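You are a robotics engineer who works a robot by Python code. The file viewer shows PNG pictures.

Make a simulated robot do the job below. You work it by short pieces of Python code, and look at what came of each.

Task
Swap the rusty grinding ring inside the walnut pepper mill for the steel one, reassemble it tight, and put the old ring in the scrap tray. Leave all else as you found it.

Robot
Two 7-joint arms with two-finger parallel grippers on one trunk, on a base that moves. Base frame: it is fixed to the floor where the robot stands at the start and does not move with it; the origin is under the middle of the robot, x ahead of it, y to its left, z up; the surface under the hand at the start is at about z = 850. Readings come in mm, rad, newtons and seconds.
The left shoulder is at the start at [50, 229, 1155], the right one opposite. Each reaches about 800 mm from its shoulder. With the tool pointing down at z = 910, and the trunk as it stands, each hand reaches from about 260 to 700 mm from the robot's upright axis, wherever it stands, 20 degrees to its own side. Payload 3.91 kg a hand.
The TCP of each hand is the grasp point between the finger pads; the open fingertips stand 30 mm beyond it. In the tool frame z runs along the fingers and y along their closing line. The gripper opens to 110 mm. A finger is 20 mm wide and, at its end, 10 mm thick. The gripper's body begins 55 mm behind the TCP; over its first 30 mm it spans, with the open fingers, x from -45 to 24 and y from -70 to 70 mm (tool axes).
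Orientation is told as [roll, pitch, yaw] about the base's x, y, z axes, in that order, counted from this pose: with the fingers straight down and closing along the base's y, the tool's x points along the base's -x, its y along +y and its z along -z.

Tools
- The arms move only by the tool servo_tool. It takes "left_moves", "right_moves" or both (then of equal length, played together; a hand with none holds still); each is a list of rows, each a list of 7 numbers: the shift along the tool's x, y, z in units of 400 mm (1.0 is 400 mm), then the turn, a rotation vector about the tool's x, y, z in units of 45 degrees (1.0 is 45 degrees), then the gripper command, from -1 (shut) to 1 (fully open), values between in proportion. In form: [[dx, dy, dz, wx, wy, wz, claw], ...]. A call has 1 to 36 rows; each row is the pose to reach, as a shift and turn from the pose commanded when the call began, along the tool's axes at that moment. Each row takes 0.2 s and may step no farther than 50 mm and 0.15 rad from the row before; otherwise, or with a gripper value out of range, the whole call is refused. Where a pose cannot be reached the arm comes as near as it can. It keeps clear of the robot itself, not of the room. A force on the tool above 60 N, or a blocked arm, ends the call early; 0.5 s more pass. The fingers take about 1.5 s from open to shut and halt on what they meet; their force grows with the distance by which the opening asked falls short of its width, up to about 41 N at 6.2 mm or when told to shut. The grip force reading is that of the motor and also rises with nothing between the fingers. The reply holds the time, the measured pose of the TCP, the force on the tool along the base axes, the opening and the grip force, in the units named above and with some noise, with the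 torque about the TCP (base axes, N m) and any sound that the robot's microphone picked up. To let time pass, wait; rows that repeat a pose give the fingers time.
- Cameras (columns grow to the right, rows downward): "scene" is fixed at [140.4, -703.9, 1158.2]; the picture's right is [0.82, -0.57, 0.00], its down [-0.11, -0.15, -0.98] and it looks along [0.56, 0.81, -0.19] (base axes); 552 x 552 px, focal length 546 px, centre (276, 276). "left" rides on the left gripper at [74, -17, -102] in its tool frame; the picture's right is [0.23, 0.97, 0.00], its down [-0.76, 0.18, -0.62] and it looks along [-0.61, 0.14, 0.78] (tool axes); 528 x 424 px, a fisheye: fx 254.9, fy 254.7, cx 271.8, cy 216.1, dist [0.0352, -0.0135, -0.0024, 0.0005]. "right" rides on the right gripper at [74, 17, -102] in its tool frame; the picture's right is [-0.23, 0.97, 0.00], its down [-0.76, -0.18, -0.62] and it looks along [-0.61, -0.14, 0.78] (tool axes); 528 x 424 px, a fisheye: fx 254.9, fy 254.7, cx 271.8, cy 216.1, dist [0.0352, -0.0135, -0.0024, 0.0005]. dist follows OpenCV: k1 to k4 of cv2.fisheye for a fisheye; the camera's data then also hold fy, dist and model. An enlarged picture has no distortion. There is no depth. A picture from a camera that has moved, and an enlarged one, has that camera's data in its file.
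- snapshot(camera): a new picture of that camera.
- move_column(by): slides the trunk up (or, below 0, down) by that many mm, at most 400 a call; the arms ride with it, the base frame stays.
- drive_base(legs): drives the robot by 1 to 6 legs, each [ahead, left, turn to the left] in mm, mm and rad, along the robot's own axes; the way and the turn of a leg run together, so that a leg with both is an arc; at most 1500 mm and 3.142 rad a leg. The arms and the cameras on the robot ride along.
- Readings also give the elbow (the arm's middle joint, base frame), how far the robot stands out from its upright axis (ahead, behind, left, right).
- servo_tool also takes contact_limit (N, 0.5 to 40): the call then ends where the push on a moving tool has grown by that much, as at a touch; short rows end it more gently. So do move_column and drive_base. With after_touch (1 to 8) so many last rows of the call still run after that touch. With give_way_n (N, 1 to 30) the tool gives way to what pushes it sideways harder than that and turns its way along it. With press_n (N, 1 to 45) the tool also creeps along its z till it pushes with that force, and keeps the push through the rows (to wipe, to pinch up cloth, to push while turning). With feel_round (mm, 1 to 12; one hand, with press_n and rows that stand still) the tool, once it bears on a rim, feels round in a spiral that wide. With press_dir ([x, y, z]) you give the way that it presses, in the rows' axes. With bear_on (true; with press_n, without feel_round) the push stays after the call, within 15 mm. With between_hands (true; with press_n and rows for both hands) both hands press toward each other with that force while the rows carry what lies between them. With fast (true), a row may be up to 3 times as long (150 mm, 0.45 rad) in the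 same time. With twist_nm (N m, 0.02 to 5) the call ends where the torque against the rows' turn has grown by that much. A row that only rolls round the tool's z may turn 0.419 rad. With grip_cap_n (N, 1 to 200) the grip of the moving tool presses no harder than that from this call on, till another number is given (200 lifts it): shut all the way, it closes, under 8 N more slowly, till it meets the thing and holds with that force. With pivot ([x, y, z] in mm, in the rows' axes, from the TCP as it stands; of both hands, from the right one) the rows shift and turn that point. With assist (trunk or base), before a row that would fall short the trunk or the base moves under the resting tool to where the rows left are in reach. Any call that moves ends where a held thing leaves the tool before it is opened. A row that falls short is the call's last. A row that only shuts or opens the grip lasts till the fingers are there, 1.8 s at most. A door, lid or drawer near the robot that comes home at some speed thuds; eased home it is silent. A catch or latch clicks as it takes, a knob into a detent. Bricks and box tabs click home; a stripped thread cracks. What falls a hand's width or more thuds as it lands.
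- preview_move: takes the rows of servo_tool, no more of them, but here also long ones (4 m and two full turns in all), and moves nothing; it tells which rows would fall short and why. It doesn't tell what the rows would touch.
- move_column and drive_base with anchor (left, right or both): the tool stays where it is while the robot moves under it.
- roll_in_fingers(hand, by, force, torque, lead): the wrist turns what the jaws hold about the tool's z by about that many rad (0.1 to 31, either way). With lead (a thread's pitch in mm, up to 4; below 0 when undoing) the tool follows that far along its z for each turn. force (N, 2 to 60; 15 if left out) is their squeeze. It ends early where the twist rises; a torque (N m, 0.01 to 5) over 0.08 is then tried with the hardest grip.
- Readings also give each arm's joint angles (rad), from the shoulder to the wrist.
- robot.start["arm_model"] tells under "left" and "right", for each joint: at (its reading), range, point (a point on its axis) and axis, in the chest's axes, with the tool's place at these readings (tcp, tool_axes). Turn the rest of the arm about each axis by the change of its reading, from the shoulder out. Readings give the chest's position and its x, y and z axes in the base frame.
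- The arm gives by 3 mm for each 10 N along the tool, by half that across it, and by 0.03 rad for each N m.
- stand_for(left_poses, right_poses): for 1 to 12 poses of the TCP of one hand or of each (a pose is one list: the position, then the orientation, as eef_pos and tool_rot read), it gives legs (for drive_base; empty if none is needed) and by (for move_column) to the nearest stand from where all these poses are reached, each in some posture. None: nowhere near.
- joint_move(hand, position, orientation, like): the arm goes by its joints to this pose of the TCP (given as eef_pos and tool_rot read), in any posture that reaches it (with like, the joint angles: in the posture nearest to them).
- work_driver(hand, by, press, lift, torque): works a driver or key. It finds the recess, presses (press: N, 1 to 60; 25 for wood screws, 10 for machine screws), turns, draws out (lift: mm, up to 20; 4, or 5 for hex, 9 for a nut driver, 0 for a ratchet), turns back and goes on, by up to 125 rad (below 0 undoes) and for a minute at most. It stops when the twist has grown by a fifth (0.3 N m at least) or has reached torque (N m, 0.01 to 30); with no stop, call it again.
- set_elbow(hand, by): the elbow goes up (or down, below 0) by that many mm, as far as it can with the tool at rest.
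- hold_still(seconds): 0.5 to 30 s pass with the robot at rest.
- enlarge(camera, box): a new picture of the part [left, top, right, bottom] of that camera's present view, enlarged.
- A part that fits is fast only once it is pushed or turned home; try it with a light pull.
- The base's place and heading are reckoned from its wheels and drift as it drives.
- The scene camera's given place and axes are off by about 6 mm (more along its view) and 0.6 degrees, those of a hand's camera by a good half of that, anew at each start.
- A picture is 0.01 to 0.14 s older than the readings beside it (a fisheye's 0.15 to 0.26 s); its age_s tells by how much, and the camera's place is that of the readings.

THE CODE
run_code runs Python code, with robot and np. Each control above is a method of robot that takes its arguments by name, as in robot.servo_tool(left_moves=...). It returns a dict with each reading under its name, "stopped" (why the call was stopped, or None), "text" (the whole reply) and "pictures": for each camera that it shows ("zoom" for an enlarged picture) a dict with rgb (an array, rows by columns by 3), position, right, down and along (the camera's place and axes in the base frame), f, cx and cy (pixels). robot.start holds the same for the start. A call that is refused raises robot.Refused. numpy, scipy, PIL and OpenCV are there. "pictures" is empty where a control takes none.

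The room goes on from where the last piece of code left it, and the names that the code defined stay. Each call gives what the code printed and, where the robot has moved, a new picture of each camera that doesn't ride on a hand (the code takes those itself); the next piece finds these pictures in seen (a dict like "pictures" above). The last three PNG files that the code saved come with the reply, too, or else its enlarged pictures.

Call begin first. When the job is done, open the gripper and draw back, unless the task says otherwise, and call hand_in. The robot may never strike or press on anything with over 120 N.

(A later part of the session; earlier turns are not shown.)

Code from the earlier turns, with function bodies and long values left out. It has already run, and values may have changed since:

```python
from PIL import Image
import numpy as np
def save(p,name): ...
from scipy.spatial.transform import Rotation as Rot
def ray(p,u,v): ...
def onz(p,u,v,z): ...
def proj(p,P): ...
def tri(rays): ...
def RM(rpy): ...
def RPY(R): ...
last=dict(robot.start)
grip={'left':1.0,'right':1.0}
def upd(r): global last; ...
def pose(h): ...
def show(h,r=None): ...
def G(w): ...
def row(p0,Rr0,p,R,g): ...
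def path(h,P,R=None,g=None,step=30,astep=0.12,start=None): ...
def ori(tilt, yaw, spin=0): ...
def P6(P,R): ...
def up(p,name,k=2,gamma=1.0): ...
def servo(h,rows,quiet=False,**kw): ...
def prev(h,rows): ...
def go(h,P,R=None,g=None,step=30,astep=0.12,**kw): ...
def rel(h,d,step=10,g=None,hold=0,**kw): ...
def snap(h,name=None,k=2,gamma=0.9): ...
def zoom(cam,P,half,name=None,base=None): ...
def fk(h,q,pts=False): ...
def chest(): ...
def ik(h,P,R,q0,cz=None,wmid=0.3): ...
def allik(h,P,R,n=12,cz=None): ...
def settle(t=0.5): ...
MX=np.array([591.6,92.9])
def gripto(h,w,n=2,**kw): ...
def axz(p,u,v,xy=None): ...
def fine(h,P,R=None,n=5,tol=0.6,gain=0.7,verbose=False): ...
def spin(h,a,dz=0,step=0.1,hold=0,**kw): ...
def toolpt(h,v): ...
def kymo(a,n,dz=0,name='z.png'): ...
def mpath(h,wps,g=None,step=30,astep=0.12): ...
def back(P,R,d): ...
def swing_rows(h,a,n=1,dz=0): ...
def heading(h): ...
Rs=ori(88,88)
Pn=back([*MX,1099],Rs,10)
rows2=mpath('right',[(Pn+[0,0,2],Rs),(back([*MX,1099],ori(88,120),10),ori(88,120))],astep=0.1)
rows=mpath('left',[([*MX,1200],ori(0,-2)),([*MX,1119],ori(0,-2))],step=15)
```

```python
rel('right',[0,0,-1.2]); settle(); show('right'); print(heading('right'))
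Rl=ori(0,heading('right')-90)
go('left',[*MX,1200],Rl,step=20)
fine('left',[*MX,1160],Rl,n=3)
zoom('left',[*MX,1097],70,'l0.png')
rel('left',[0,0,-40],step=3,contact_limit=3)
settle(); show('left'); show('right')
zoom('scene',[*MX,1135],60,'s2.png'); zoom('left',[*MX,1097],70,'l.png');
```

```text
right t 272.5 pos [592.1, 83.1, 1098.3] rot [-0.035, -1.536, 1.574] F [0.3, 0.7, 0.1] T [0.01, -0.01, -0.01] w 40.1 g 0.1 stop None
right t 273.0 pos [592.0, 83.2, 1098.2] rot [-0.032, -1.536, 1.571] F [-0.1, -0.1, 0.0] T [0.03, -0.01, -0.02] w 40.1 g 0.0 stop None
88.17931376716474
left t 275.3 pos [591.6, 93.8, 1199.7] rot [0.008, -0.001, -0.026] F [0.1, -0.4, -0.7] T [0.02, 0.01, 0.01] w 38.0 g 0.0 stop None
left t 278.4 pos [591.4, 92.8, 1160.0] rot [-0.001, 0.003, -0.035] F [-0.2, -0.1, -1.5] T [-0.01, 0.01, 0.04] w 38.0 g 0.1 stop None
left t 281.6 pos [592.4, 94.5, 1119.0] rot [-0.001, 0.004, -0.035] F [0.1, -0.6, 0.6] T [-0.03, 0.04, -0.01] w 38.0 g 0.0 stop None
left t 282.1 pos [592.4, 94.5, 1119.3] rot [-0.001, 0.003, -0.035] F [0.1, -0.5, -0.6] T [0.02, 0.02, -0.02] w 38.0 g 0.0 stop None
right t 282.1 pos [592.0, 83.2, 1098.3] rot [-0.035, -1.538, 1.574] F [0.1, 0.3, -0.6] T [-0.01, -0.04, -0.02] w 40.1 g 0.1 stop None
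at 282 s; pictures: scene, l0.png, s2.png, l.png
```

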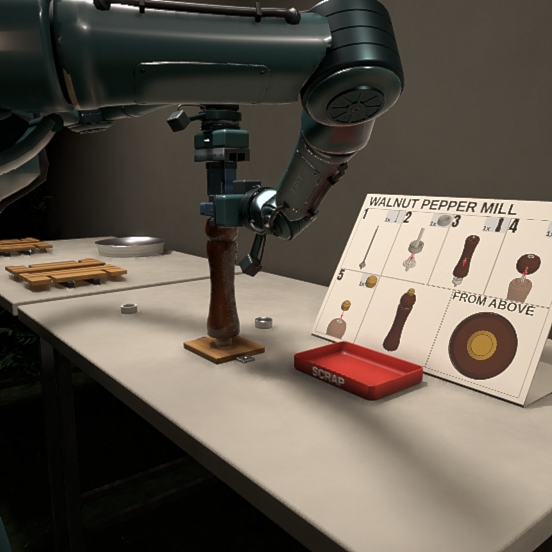

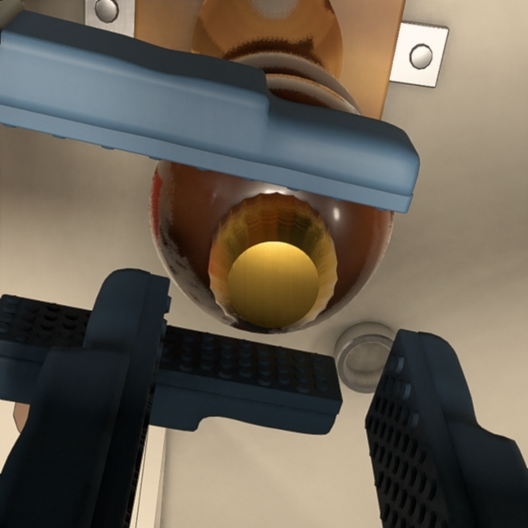

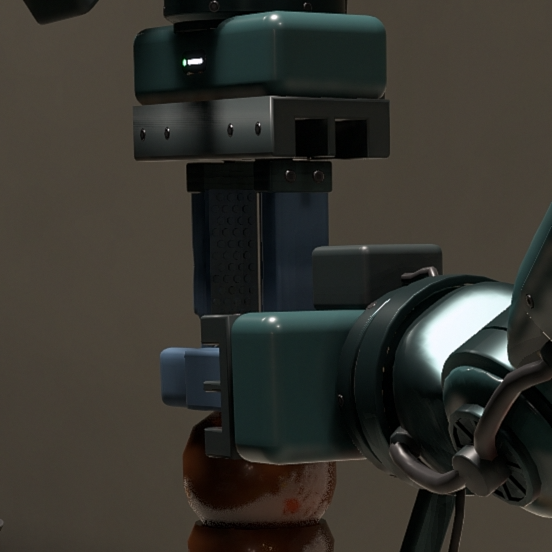

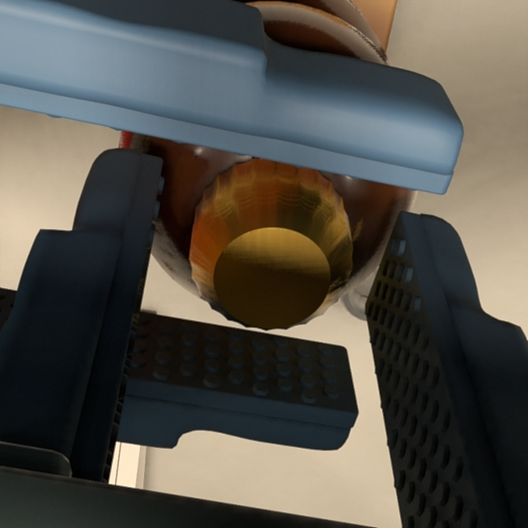

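```python
rel('left',[-0.3,-1.0,0]); settle(); show('left')
gripto('left',0,grip_cap_n=200); settle(); show('left')
gripto('right',0,grip_cap_n=8); settle(); show('left'); show('right')
gripto('right',0,grip_cap_n=200); settle(); show('left'); show('right')
zoom('left',[*MX,1097],70,'l.png');zoom('right',[*MX,1097],70,'r.png');
```

```text
left t 282.6 pos [592.7, 92.1, 1120.2] rot [-0.001, 0.003, -0.035] F [0.2, 0.3, -0.9] T [0.01, -0.01, 0.0] w 38.0 g 0.1 stop None
left t 283.1 pos [592.6, 92.0, 1120.2] rot [-0.001, 0.003, -0.035] F [0.0, 0.3, 1.4] T [-0.02, -0.01, 0.0] w 38.0 g 0.0 stop None
left t 283.9 pos [592.6, 92.1, 1120.2] rot [-0.001, 0.003, -0.035] F [0.5, 0.3, 0.1] T [-0.03, -0.02, -0.01] w 24.6 g 40.9 stop None
left t 284.4 pos [592.6, 92.1, 1120.2] rot [-0.001, 0.003, -0.035] F [-0.3, 1.1, 0.1] T [-0.04, -0.02, -0.01] w 24.6 g 41.0 stop None
right t 286.3 pos [590.7, 82.6, 1098.6] rot [-0.032, -1.538, 1.572] F [-2.6, 0.3, -0.3] T [-0.01, -0.03, -0.02] w 25.3 g 8.4 stop None
left t 286.8 pos [592.8, 92.1, 1120.2] rot [-0.001, 0.003, -0.035] F [0.8, 0.1, -0.6] T [0.01, 0.0, 0.02] w 24.6 g 41.0 stop None
right t 286.8 pos [590.7, 82.6, 1098.6] rot [-0.03, -1.538, 1.571] F [-1.1, 0.6, -0.9] T [-0.02, -0.02, -0.01] w 25.5 g 8.5 stop None
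right t 287.3 pos [590.8, 82.6, 1098.6] rot [-0.021, -1.538, 1.562] F [-2.3, 0.2, 0.3] T [0.0, 0.02, 0.0] w 25.0 g 38.8 stop None
left t 287.8 pos [592.9, 92.0, 1120.2] rot [0.0, 0.003, -0.034] F [2.7, -0.8, 0.3] T [0.05, -0.03, 0.0] w 24.6 g 41.1 stop None
right t 287.8 pos [590.8, 82.5, 1098.6] rot [-0.021, -1.538, 1.564] F [-2.3, 0.3, -0.3] T [-0.01, 0.02, -0.04] w 25.0 g 38.2 stop None
at 288 s; pictures: scene, l.png, r.png
```

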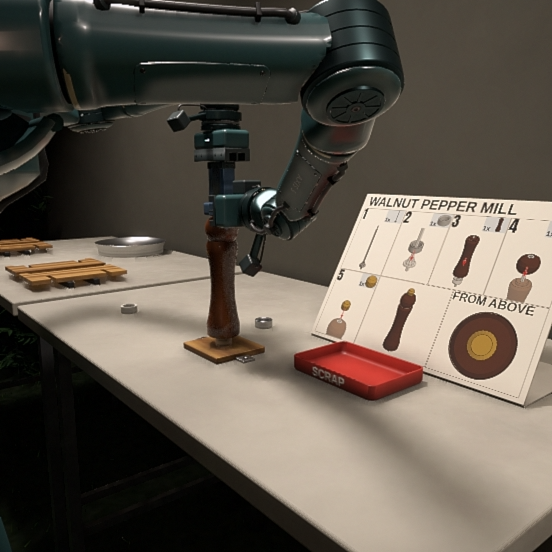

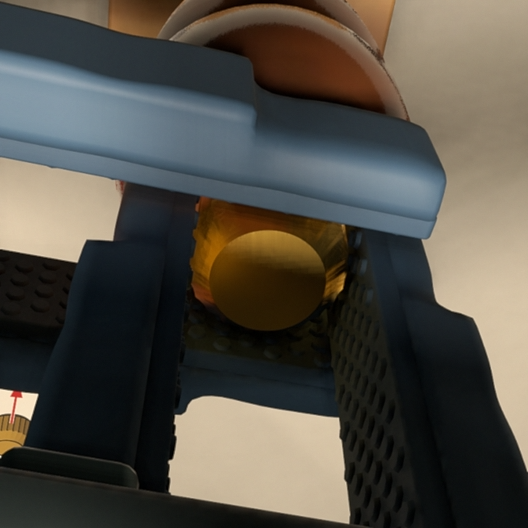

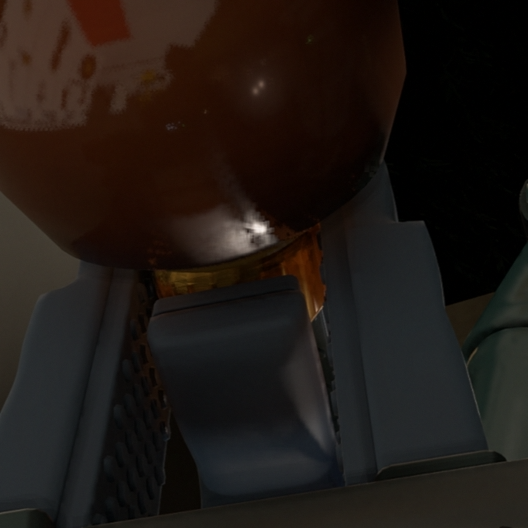

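```python
def both_rows(a,n=2,C=None,dz=0):
    C=np.array([*MX,0]) if C is None else C
    out={}
    for h in('left','right'):
        p,R=pose(h); rows=[]
        for i in range(1,n+1):
            Q=Rot.from_euler('z',a*i/n).as_matrix()
            rows.append(row(p,R,C+Q@(p-C)+[0,0,dz*i/n],Q@R,grip[h]))
        out[h+'_moves']=rows
    return out
def axT(h,r):
    p=np.array(r[h+'_eef_pos']);F=np.array(r[h+'_mean force']); d=(p[:2]-MX)/1000
    return r[h+'_torque'][2]+d[0]*F[1]-d[1]*F[0]
def both_step(a,dz=0):
    r0=upd(robot.servo_tool(**both_rows(a,2,dz=dz)))
    extra=[l for l in r0['text'].split('\n') if not l.startswith(('left_','right_','trunk travel','robot x','stands out','chest','time','left joints','right joints'))]
    r=settle(0.6); tl,tr=axT('left',r),axT('right',r)
    print(round(heading('right'),1),round(heading('left'),1),'T %.2f %.2f sum %.2f'%(tl,tr,tl+tr),r['left_mean force'],r['right_mean force'],r['left_gripper_width'],r['right_gripper_width'],r['left_eef_pos'],extra)
    return tl+tr,r
for i in range(10):
    t,r=both_step(0.04)
    if np.linalg.norm(r['left_mean force'])>12 or abs(t)>0.9: break
zoom('left',[*MX,1097],70,'l.png');zoom('right',[*MX,1097],70,'r.png');
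```

```text
90.5 0.2 T -0.09 0.09 sum 0.00 [0.86, 0.13, 0.06] [-0.96, 0.04, 2.58] 24.6 25.0 [592.8, 92.0, 1120.1] []
92.8 2.6 T -0.04 -0.08 sum -0.12 [0.98, 0.66, 0.12] [-1.71, 0.4, 0.02] 24.6 25.0 [592.9, 92.2, 1120.1] []
95.0 4.6 T -0.10 -0.14 sum -0.23 [2.05, 1.59, 0.27] [-2.15, -0.43, 0.24] 24.6 25.0 [592.7, 91.8, 1120.2] []
97.2 6.9 T -0.09 -0.27 sum -0.36 [2.69, 2.87, 1.78] [-2.85, -0.8, 0.15] 24.6 25.0 [592.6, 91.8, 1120.1] []
99.4 9.1 T -0.15 -0.21 sum -0.36 [3.8, 0.95, 2.05] [-2.41, 1.16, 0.12] 24.6 25.0 [592.4, 92.1, 1120.1] []
101.5 11.6 T -0.19 -0.22 sum -0.41 [1.46, 3.33, 1.95] [-2.52, -1.1, -0.05] 24.7 25.0 [592.5, 92.4, 1120.1] []
104.0 13.6 T -0.18 -0.26 sum -0.44 [1.71, 2.6, 2.36] [-2.31, -0.57, 0.28] 24.7 25.0 [590.9, 94.0, 1118.8] []
106.3 16.1 T -0.26 -0.15 sum -0.41 [-0.42, 1.45, 2.81] [-1.77, 0.87, -0.03] 24.7 25.0 [591.9, 92.5, 1119.6] []
108.4 18.3 T -0.22 -0.19 sum -0.41 [0.02, 0.16, 2.8] [-0.55, 1.49, -0.11] 24.7 25.0 [592.0, 92.8, 1120.8] []
110.9 20.7 T -0.13 -0.21 sum -0.34 [0.33, -0.59, 0.13] [-0.08, 1.88, 0.31] 24.7 25.0 [591.9, 92.9, 1120.8] []
at 301 s; pictures: scene, l.png, r.png
```

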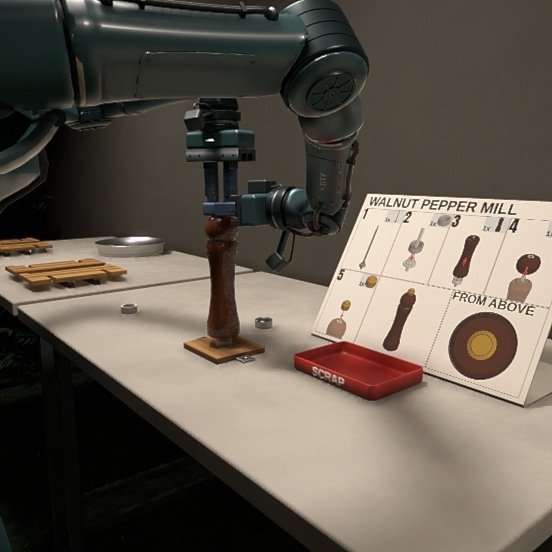

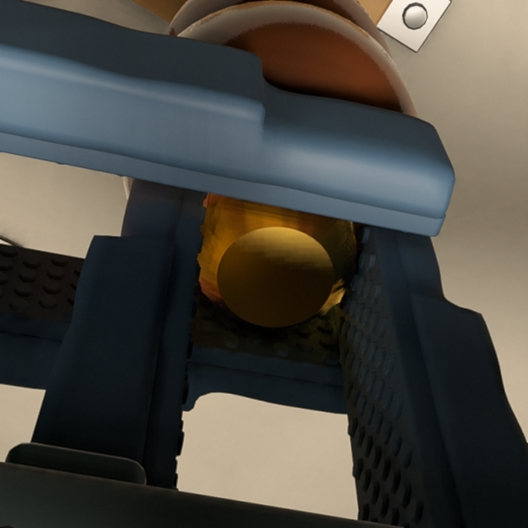

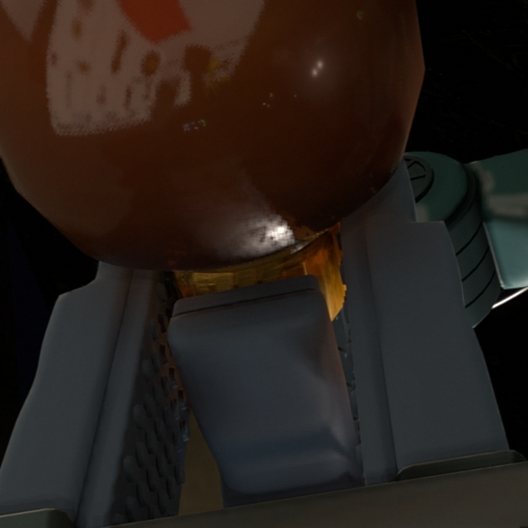

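```python
print(robot.preview_move(**both_rows(0.4,8))['text'])
for i in range(8):
    t,r=both_step(0.045)
    if np.linalg.norm(r['left_mean force'])>12 or abs(t)>0.9 or abs(t)<0.08: break
print(last['right_joint angles'],last['right_elbow'])
zoom('left',[*MX,1097],70,'l.png');
```

```text
every row is in reach
113.6 23.3 T -0.03 -0.18 sum -0.20 [2.74, 0.37, 0.03] [-1.55, 2.17, 0.63] 24.7 25.0 [591.9, 92.3, 1120.8] []
116.3 26.1 T -0.08 -0.13 sum -0.21 [2.22, 1.79, 2.04] [-2.75, -0.49, 0.65] 24.7 25.0 [592.0, 92.6, 1120.8] []
118.8 28.6 T -0.05 -0.15 sum -0.20 [1.94, 1.44, 2.46] [-2.93, -0.1, 0.51] 24.7 25.0 [591.9, 92.8, 1120.8] []
121.6 31.3 T -0.07 -0.07 sum -0.14 [2.76, 2.48, 2.65] [-2.5, -1.4, 0.58] 24.7 25.0 [591.9, 92.5, 1120.8] []
124.1 33.7 T -0.05 -0.06 sum -0.11 [2.62, 1.92, 2.65] [-2.83, -0.48, 0.39] 24.7 25.0 [591.9, 92.3, 1120.9] []
126.6 36.6 T 0.02 -0.13 sum -0.11 [2.84, 1.84, 0.71] [-3.47, -0.74, 0.11] 24.7 25.0 [592.1, 92.2, 1120.9] []
129.1 39.0 T -0.09 -0.01 sum -0.10 [2.56, 2.57, 3.35] [-2.21, -1.19, 0.25] 24.7 25.0 [591.9, 92.3, 1120.9] []
131.7 41.5 T 0.06 -0.09 sum -0.03 [2.36, 0.71, 0.86] [-3.58, -0.44, 0.52] 24.7 25.0 [592.2, 92.7, 1120.9] []
[1.555, -0.037, -2.29, 0.714, -2.642, -1.651, -2.035] [491.3, -201.3, 1230.6]
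at 312 s; pictures: scene, l.png
```

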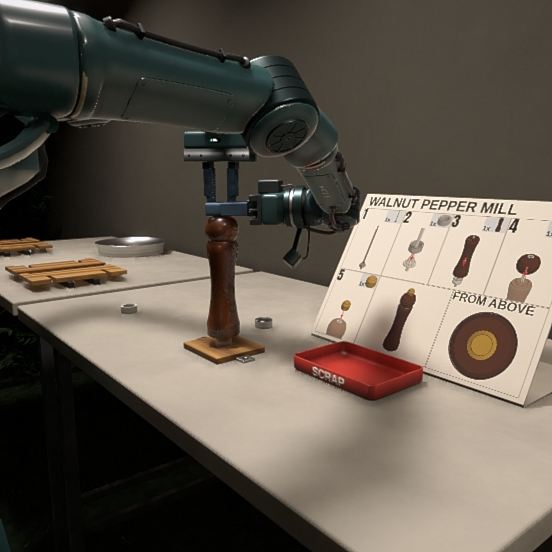

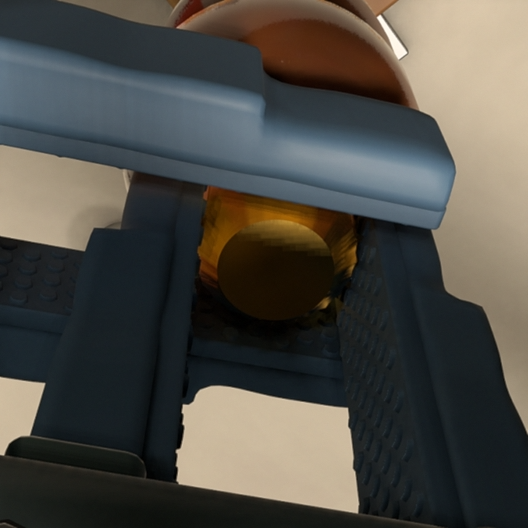

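```python
gripto('right',48); gripto('left',36)
r=upd(robot.servo_tool(**both_rows(np.radians(80-heading('right')),14),contact_limit=6)); show('left');show('right'); print(last['right_joint angles'],last['right_elbow'])
p,R=pose('right')
go('right',back(p,R,110)+[0,0,5],R,step=10,contact_limit=5)
print(last['right_joint angles'],last['right_elbow'])
zoom('scene',[*MX,1105],46,'s2.png');
```

```text
right t 312.6 pos [597.4, 85.3, 1100.0] rot [0.001, -1.539, 2.297] F [-0.2, 0.4, -0.6] T [0.02, 0.0, -0.03] w 47.8 g 0.0 stop None
left t 313.4 pos [591.9, 92.4, 1120.8] rot [-0.001, -0.002, 0.729] F [-0.5, -0.6, 0.5] T [-0.01, 0.01, 0.02] w 36.0 g 0.0 stop None
left t 316.9 pos [591.2, 93.0, 1119.7] rot [0.002, 0.002, -0.174] F [-0.1, 0.6, 0.6] T [-0.04, 0.01, -0.04] w 36.0 g 0.1 stop None
right t 316.9 pos [587.7, 84.4, 1098.7] rot [0.025, -1.539, 1.37] F [0.0, -0.3, -0.2] T [0.04, 0.02, -0.02] w 47.8 g 0.0 stop None
[1.477, 0.527, -1.894, 1.77, -2.077, -0.33, -2.817] [458.4, -367.6, 1209.1]
right t 321.7 pos [570.0, -23.9, 1106.1] rot [0.051, -1.54, 1.346] F [0.2, -0.2, -0.2] T [-0.01, 0.01, 0.01] w 47.8 g 0.0 stop None
[1.649, 0.834, -2.091, 1.946, -2.297, -0.49, -2.606] [406.4, -446.5, 1244.6]
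at 322 s; pictures: scene, s2.png
```

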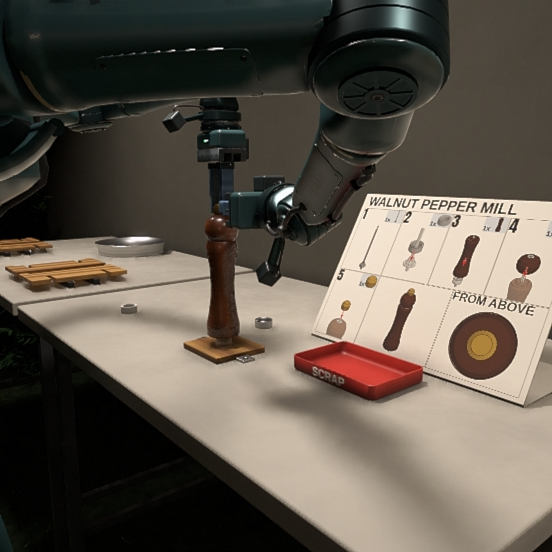

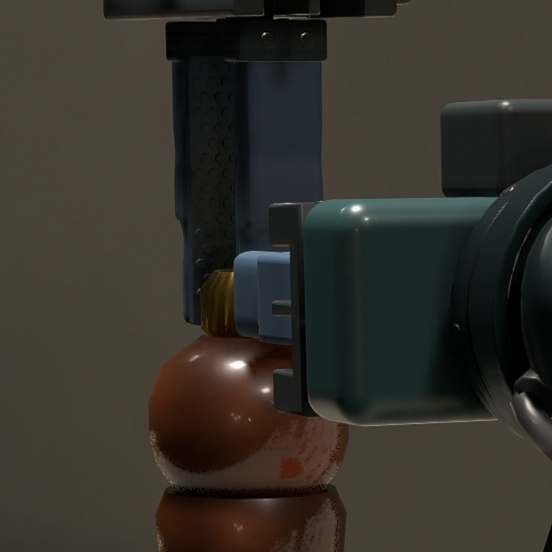

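```python
go('right',[650,-70,1110],ori(88,85),step=20)
def top(name=None): 
    z=robot.enlarge(camera='scene',box=[175,180,267,272])['pictures']['zoom']
    if name: save(z,name)
    return z
total=0.0
T0=top()
def stroke_undo(z0,pitch=1.0,a=np.pi):
    global total
    spin('left',heading('left')*np.pi/180+np.pi/2,step=0.35,quiet=True)
    fine('left',[*MX,z0],ori(0,-90),n=3,tol=0.9)
    gripto('left',0,grip_cap_n=25,quiet=True)
    for k in range(2):
        spin('left',-a/2,dz=-pitch*a/2/(2*np.pi),step=0.2,hold=2)
    total+=a
    return top()
T1=stroke_undo(1120); 
gripto('left',36)
T2=stroke_undo(1120.5)
gripto('left',36); T2b=top()
Image.fromarray(np.hstack([T['rgb'][250:500,150:400] for T in (T0,T1,T2,T2b)]).astype(np.uint8)).resize((2000,500),Image.LANCZOS).save('s2.png')
```

```text
right t 323.1 pos [650.8, -69.2, 1112.8] rot [-0.074, -1.538, 1.559] F [0.2, -1.1, 0.7] T [0.0, -0.03, -0.01] w 47.8 g 0.0 stop None
left t 325.0 pos [591.1, 93.0, 1119.4] rot [-0.002, 0.001, -1.573] F [1.1, 0.2, -1.0] T [0.01, 0.0, -0.02] w 36.0 g 0.1 stop None
left t 328.2 pos [591.3, 92.8, 1119.7] rot [0.003, -0.002, -0.002] F [0.2, 0.4, 0.4] T [0.01, -0.01, -0.01] w 25.1 g 22.4 stop None
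left t 330.4 pos [591.1, 93.3, 1119.9] rot [-0.001, -0.001, 1.57] F [1.1, 0.2, -0.1] T [-0.06, -0.01, 0.01] w 25.1 g 23.1 stop None
left t 331.1 pos [590.9, 93.2, 1119.9] rot [-0.001, -0.001, 1.57] F [0.7, 0.1, -0.3] T [-0.04, 0.02, -0.01] w 36.3 g 0.1 stop None
left t 337.1 pos [591.3, 93.7, 1120.2] rot [0.001, -0.001, -1.571] F [-0.5, 0.4, -0.2] T [0.01, 0.02, -0.01] w 36.3 g 0.1 stop None
left t 340.2 pos [591.1, 94.3, 1120.4] rot [0.0, 0.0, 0.002] F [-0.2, -0.9, 2.3] T [0.0, 0.01, -0.05] w 25.4 g 21.9 stop None
left t 342.3 pos [590.5, 93.3, 1120.1] rot [0.001, 0.002, 1.572] F [0.0, 0.0, 2.7] T [-0.03, -0.02, -0.02] w 25.4 g 21.9 stop None
left t 343.1 pos [591.2, 94.1, 1121.0] rot [0.001, 0.002, 1.571] F [0.0, 0.3, 0.1] T [-0.03, -0.03, -0.01] w 36.0 g 0.0 stop None
at 343 s; pictures: scene, s2.png
```

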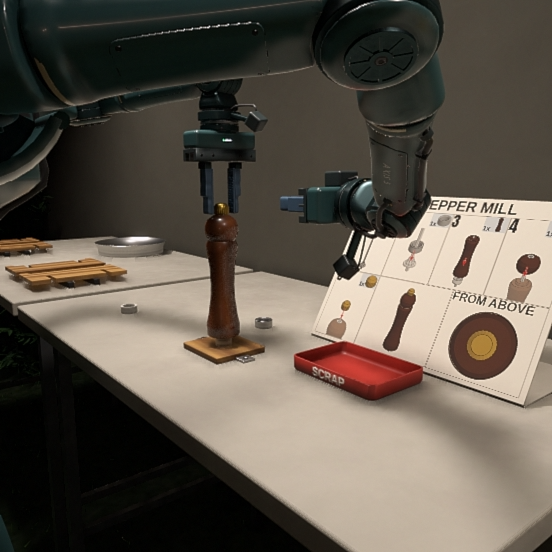

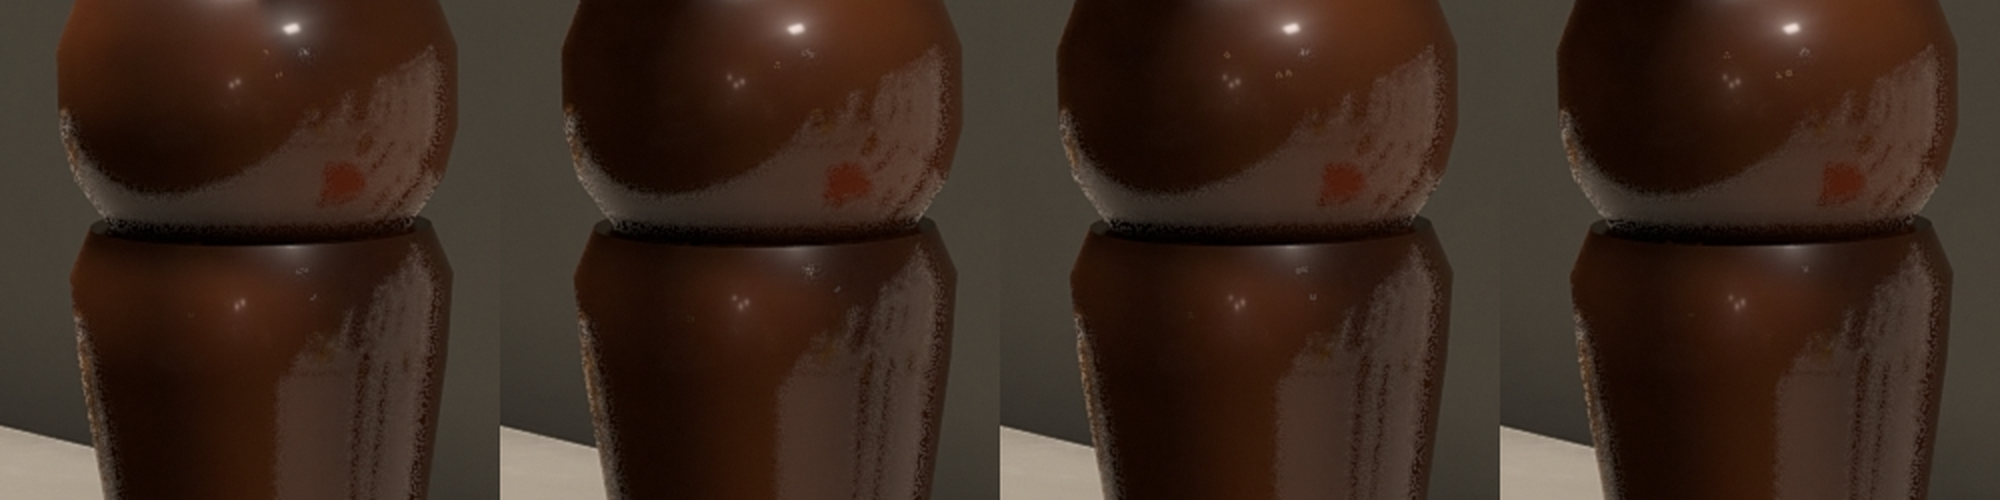

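```python
def strip(Ts,name='s2.png',box=(110,260,170,350),k=3):
    a=np.hstack([T['rgb'][box[0]:box[1],box[2]:box[3]] for T in Ts]).astype(float); a=(255*(a/255)**0.75).astype(np.uint8)
    Image.fromarray(a).resize((a.shape[1]*k,a.shape[0]*k),Image.LANCZOS).save(name)
strip([T0,T1,T2b])
```

```text
at 343 s; pictures: s2.png
```

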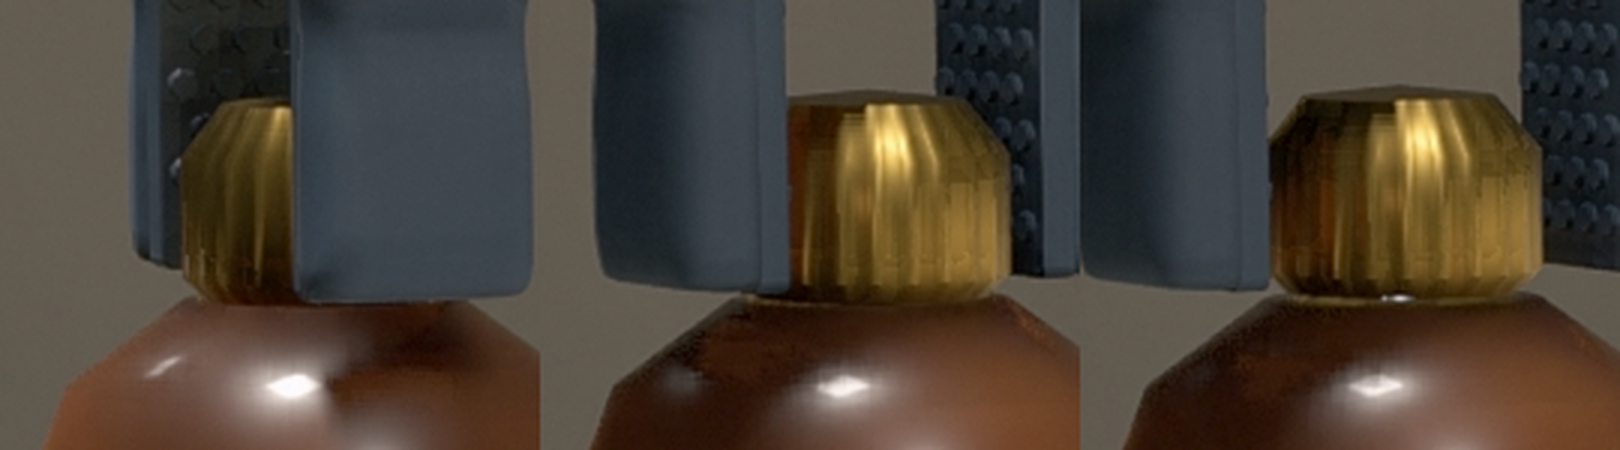

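```python
def brief(r): return [l for l in r['text'].split('\n') if not l.startswith(('left_','right_','trunk travel','robot x','stands out','chest','time','left joints','right joints'))]
spin('left',np.pi/2,step=0.35,quiet=True)
fine('left',[*MX,1121],ori(0,0),n=3,tol=0.9)
r=upd(robot.roll_in_fingers(hand='left',by=-6.283,force=20,lead=-1.0)); show('left'); print(brief(r))
grip['left']=G(r['left_gripper_width']) if r['left_grasp_force']<3 else -1
T3=top(); strip([T0,T2b,T3])
```

```text
left t 346.1 pos [591.4, 93.1, 1121.6] rot [-0.001, 0.004, 0.0] F [0.3, 0.2, 0.2] T [-0.04, 0.0, 0.0] w 36.0 g 0.0 stop None
left t 375.9 pos [590.2, 93.5, 1122.0] rot [0.006, 0.004, -0.001] F [0.5, 0.2, -0.3] T [-0.03, 0.01, 0.02] w 40.1 g 0.1 stop None
['fingers rolled: -6.283', 'strokes: 3']
at 376 s; pictures: scene, s2.png
```

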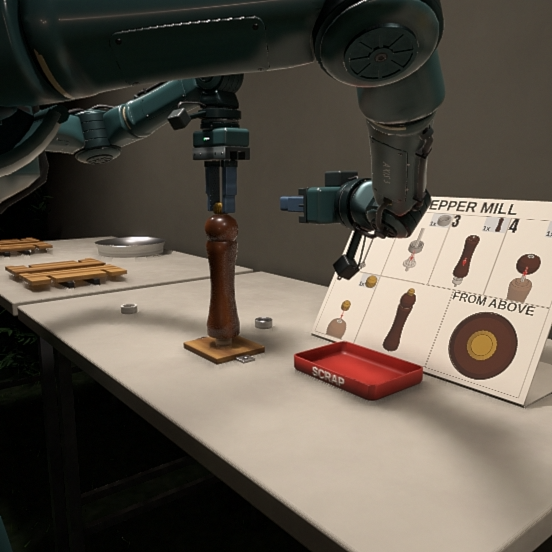

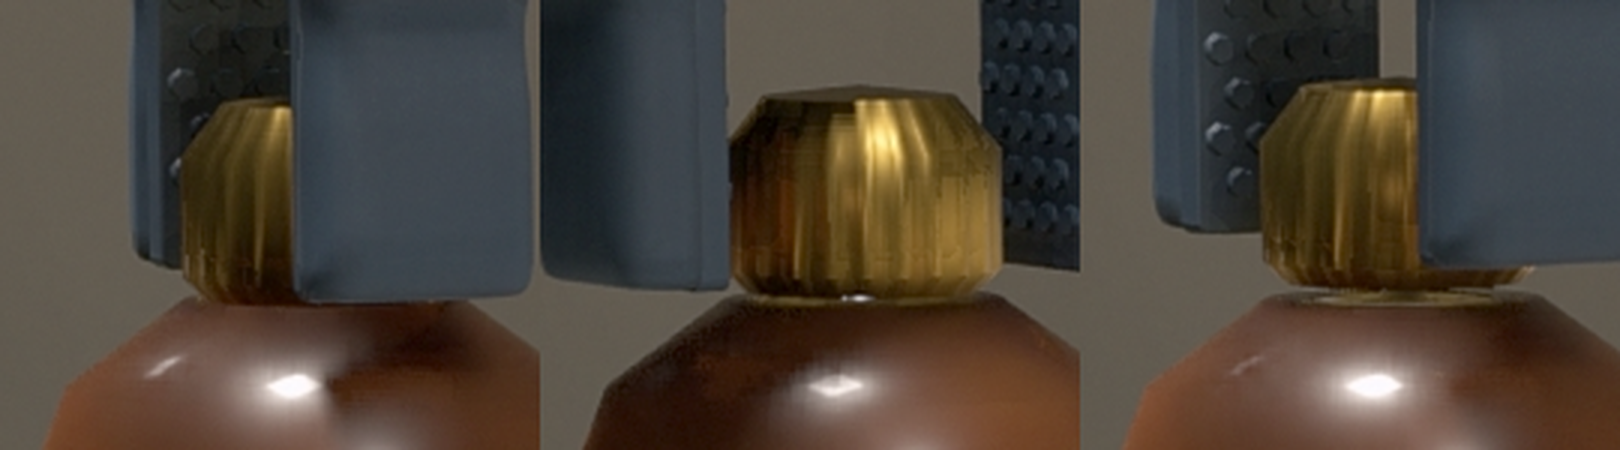

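```python
total=2*2*np.pi
Ts=[T0]
for k in range(2):
    fine('left',[*MX,1122+k],ori(0,0),n=3,tol=0.9)
    r=upd(robot.roll_in_fingers(hand='left',by=-6.283,force=20,lead=-1.0)); show('left'); print(brief(r))
    total+=abs(r['fingers rolled'])
    held=r['left_grasp_force']>3
    grip['left']=-1 if held else G(r['left_gripper_width'])
    Ts.append(top())
    if held: break
strip(Ts); print(total/2/np.pi)
```

```text
left t 379.8 pos [591.1, 93.6, 1122.9] rot [-0.008, 0.0, 0.0] F [0.1, 0.6, -0.1] T [-0.02, -0.02, -0.01] w 40.1 g 0.1 stop None
left t 409.6 pos [590.6, 93.5, 1121.6] rot [-0.004, 0.005, -0.005] F [0.4, 0.1, 0.2] T [-0.01, 0.0, 0.0] w 39.3 g 0.1 stop None
['fingers rolled: -6.283', 'strokes: 3']
left t 412.2 pos [591.3, 93.5, 1123.2] rot [0.004, -0.001, -0.002] F [0.0, 0.6, 0.8] T [0.01, 0.01, 0.0] w 39.3 g 0.0 stop None
left t 442.7 pos [591.4, 93.6, 1123.5] rot [0.013, 0.008, -0.003] F [-1.2, 0.2, -0.1] T [0.02, 0.01, 0.02] w 39.3 g 0.2 stop None
['fingers rolled: -6.283', 'strokes: 3']
3.9999410148927574
at 443 s; pictures: scene, s2.png
```

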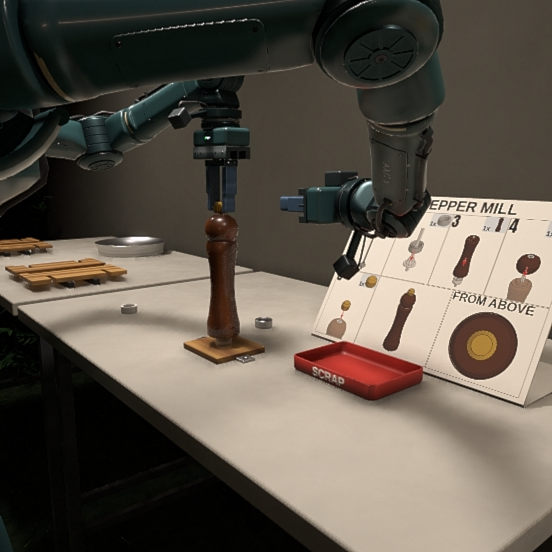

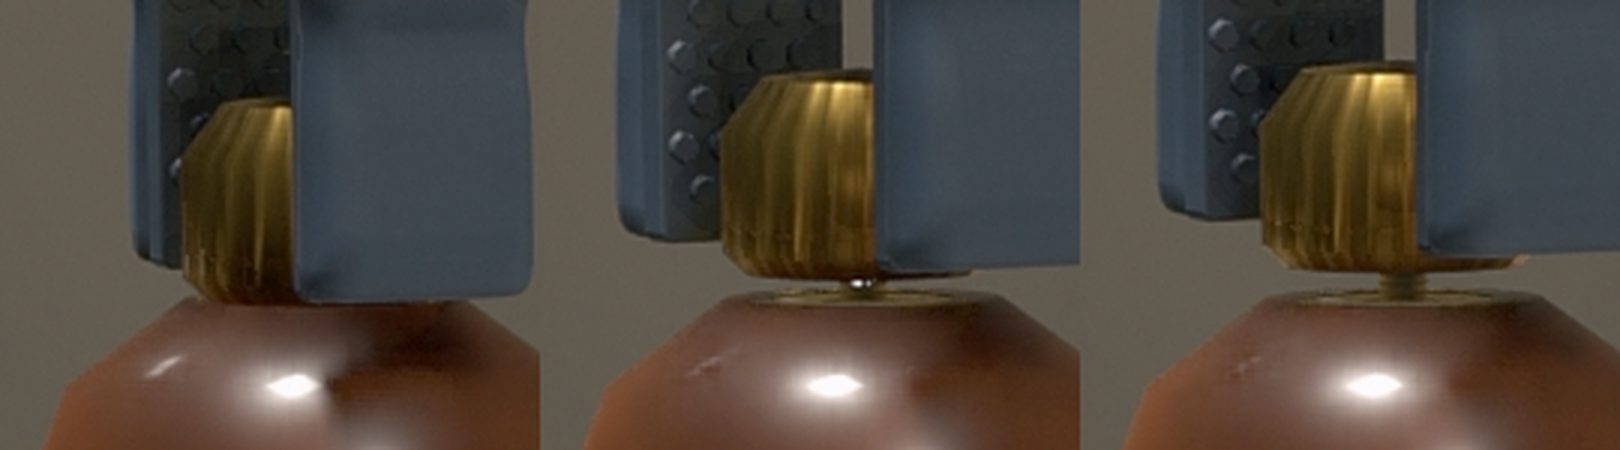

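```python
Ts=[Ts[-1]]
for k in range(2):
    fine('left',[*MX,1123.5+k],ori(0,0),n=3,tol=0.9)
    r=upd(robot.roll_in_fingers(hand='left',by=-6.283,force=20,lead=-1.0)); show('left'); print(brief(r))
    total+=abs(r['fingers rolled'])
    held=r['left_grasp_force']>3
    grip['left']=-1 if held else G(r['left_gripper_width'])
    Ts.append(top())
    if held: break
strip(Ts,box=(80,250,170,350)); print(total/2/np.pi)
```

```text
left t 446.6 pos [591.4, 94.1, 1123.1] rot [-0.005, -0.003, -0.002] F [0.4, 0.0, -0.4] T [0.01, 0.01, -0.02] w 39.3 g 0.1 stop None
left t 483.8 pos [591.4, 93.6, 1123.6] rot [0.002, -0.008, -0.022] F [-1.1, -0.5, 0.3] T [0.02, -0.02, 0.01] w 39.3 g 0.0 stop None
['fingers rolled: -6.283', 'strokes: 4']
left t 487.6 pos [591.3, 92.6, 1123.9] rot [0.001, 0.004, 0.004] F [0.0, -0.2, 0.0] T [-0.01, 0.01, 0.0] w 39.3 g 0.0 stop None
left t 524.9 pos [590.9, 93.4, 1124.9] rot [0.005, 0.005, -0.015] F [0.0, 0.4, -0.8] T [0.03, 0.03, 0.02] w 39.9 g 0.1 stop None
['fingers rolled: -6.283', 'strokes: 4']
5.999882029785515
at 525 s; pictures: scene, s2.png
```

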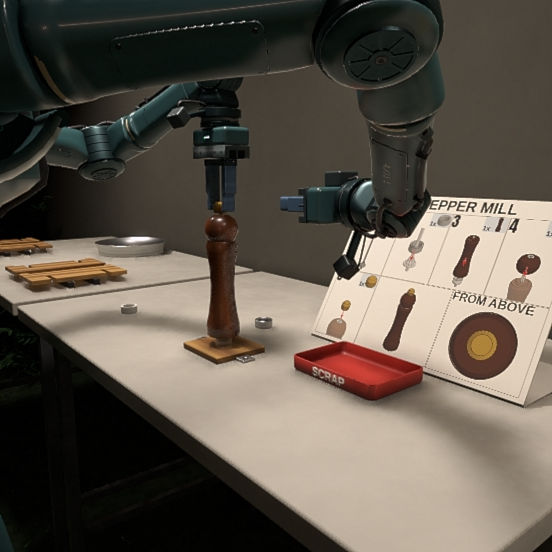

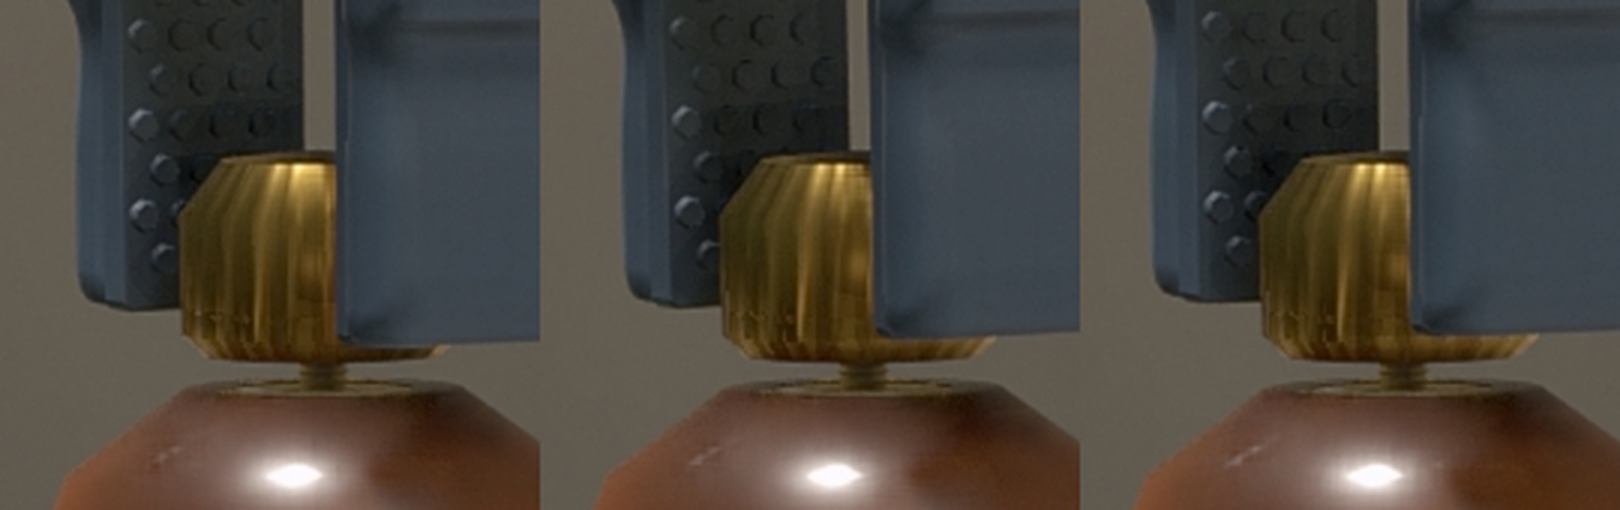

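```python
fine('left',[591.4,93.1,1123.5],ori(0,0),n=4,tol=0.6)
gripto('left',0,grip_cap_n=25); settle(); show('left'); NUT_ON=pose('left')
Ts=[top()]
for i in range(2):
    rel('left',[0,0,2.0],step=1,hold=2); Ts.append(top())
strip(Ts,box=(60,250,170,350))
```

```text
left t 529.6 pos [590.8, 94.1, 1123.5] rot [-0.001, -0.001, -0.001] F [0.9, 0.3, 0.2] T [-0.02, 0.0, 0.02] w 39.9 g 0.2 stop None
left t 530.8 pos [591.1, 94.1, 1123.4] rot [0.004, 0.004, 0.001] F [-0.2, -0.4, -0.2] T [0.0, 0.0, 0.02] w 25.1 g 21.8 stop None
left t 531.3 pos [591.1, 94.1, 1123.4] rot [0.004, 0.004, 0.001] F [-0.2, -0.2, 0.0] T [0.0, -0.02, -0.01] w 25.1 g 21.7 stop None
left t 532.2 pos [591.2, 94.1, 1123.4] rot [0.004, 0.009, -0.001] F [-0.3, -1.2, -5.4] T [-0.02, -0.06, -0.01] w 25.1 g 22.5 stop None
left t 533.2 pos [591.2, 92.7, 1127.6] rot [0.002, 0.006, 0.001] F [0.2, 1.0, -0.9] T [0.0, 0.02, 0.01] w 25.1 g 21.3 stop None
at 533 s; pictures: scene, s2.png
```

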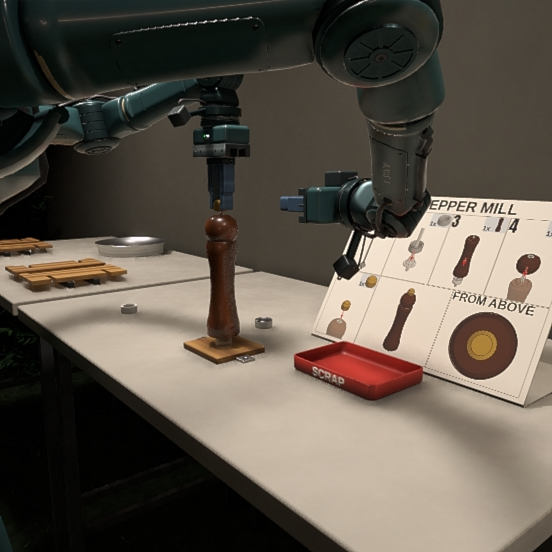

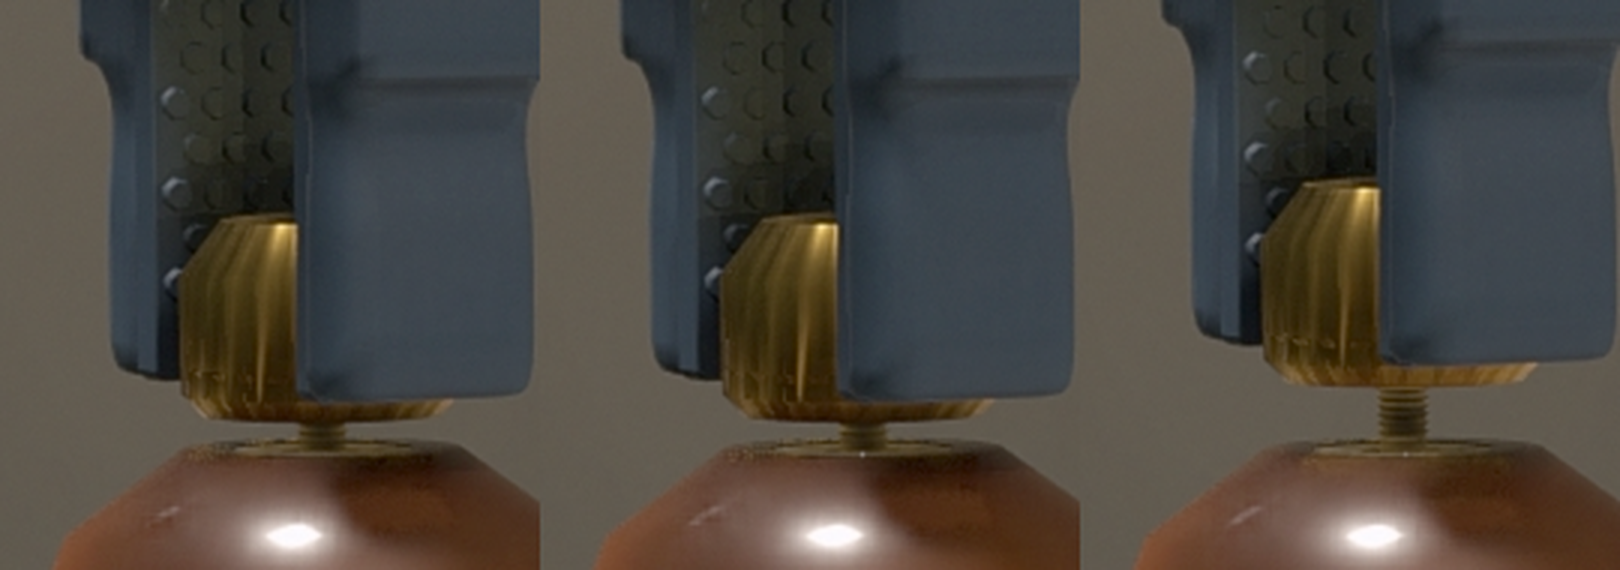

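```python
Ts=[]
for d in (4,4,14):
    rel('left',[0,0,d],step=1.5,hold=2,contact_limit=4); Ts.append(top())
strip(Ts,box=(0,260,170,350),k=3)
zoom('left',[*MX,1095],60,'l.png');
```

```text
left t 534.4 pos [591.8, 92.5, 1130.3] rot [0.004, 0.006, 0.001] F [-0.6, -0.9, -0.8] T [0.01, 0.0, 0.01] w 25.1 g 21.6 stop None
left t 535.7 pos [590.9, 93.6, 1136.7] rot [0.002, 0.006, 0.001] F [0.1, 0.4, -0.5] T [0.01, 0.0, 0.01] w 25.1 g 21.9 stop None
left t 538.3 pos [591.8, 93.8, 1149.4] rot [0.004, 0.006, 0.001] F [-0.7, -0.1, -0.6] T [0.01, 0.02, 0.0] w 25.1 g 22.0 stop None
at 538 s; pictures: scene, s2.png, l.png
```

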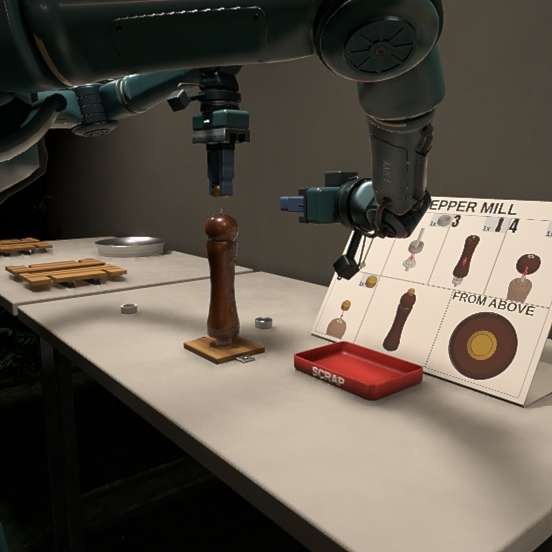

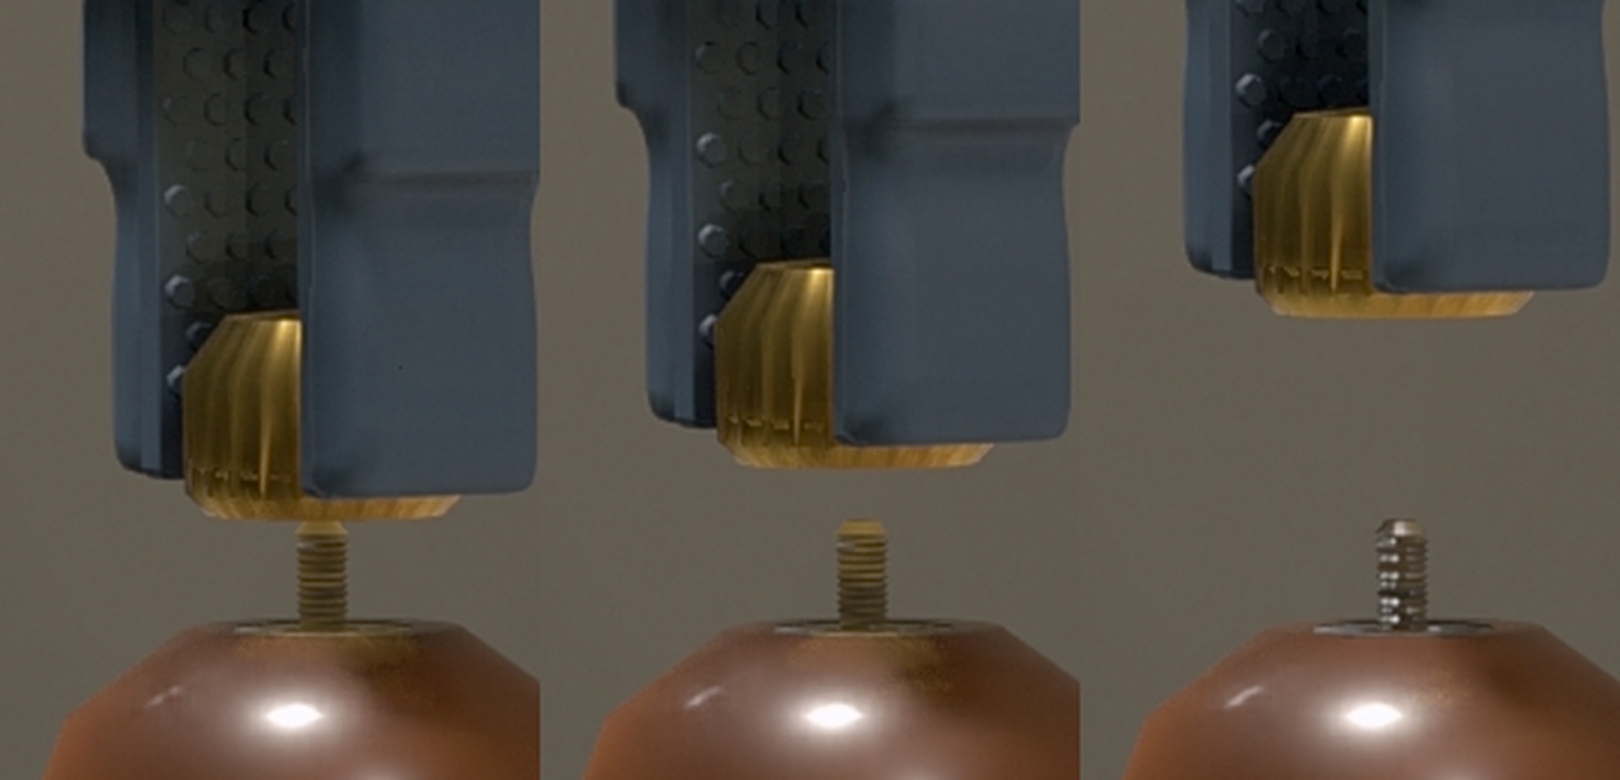

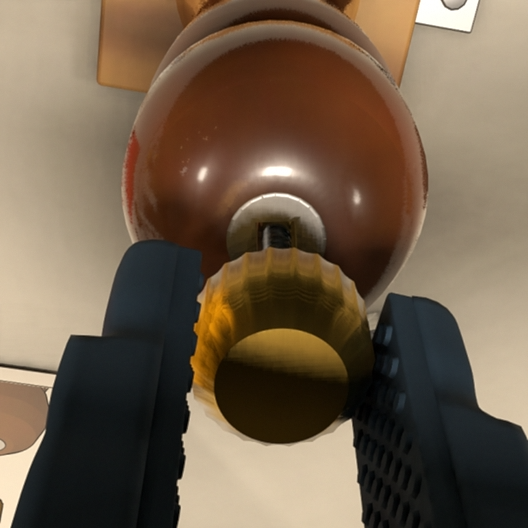

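```python
NUT_IN=(zoom('left',toolpt('left',[0,0,22]),50),pose('left'))
rows=mpath('left',[([591,93,1175],ori(0,0)),([480,250,1150],ori(0,0)),([460,250,910],ori(0,0))],step=25); print(len(rows),prev('left',rows))
servo('left',rows)
fine('left',[460,250,900],ori(0,0),n=3)
r=rel('left',[0,0,-30],step=1,contact_limit=3)
settle(); show('left')
zoom('scene',[460,250,870],46,'s2.png'); snap('left','l.png');
```

```text
20 every row is in reach
left t 542.8 pos [459.3, 249.3, 909.8] rot [0.0, -0.001, 0.0] F [0.1, 0.7, -0.8] T [0.02, 0.01, -0.02] w 25.1 g 21.4 stop None
left t 546.2 pos [460.1, 250.3, 900.2] rot [0.0, -0.001, 0.0] F [-1.2, -0.3, -0.7] T [0.03, 0.03, 0.02] w 25.1 g 21.8 stop None
left t 550.6 pos [460.4, 249.2, 882.8] rot [0.0, -0.001, 0.0] F [-0.4, 0.0, -0.5] T [0.0, 0.03, -0.01] w 25.1 g 21.7 stop stopped in row 20 (left hand): the force on the tool changed by as much as was asked; the commanded pose now lies on the row's line, as far along as the tool got
  >> ["left joints allow a turn about the tool's z of: [4.189, -1.92]", "stopped in row 20 (left hand): the force on the tool changed by as much as was asked; the commanded pose now lies on the row's line, as far along as the tool got"]
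left t 551.1 pos [460.4, 249.2, 882.8] rot [0.0, -0.001, 0.0] F [-0.2, 0.1, 1.5] T [-0.01, 0.02, -0.03] w 25.1 g 21.7 stop None
at 551 s; pictures: scene, s2.png, l.png
```

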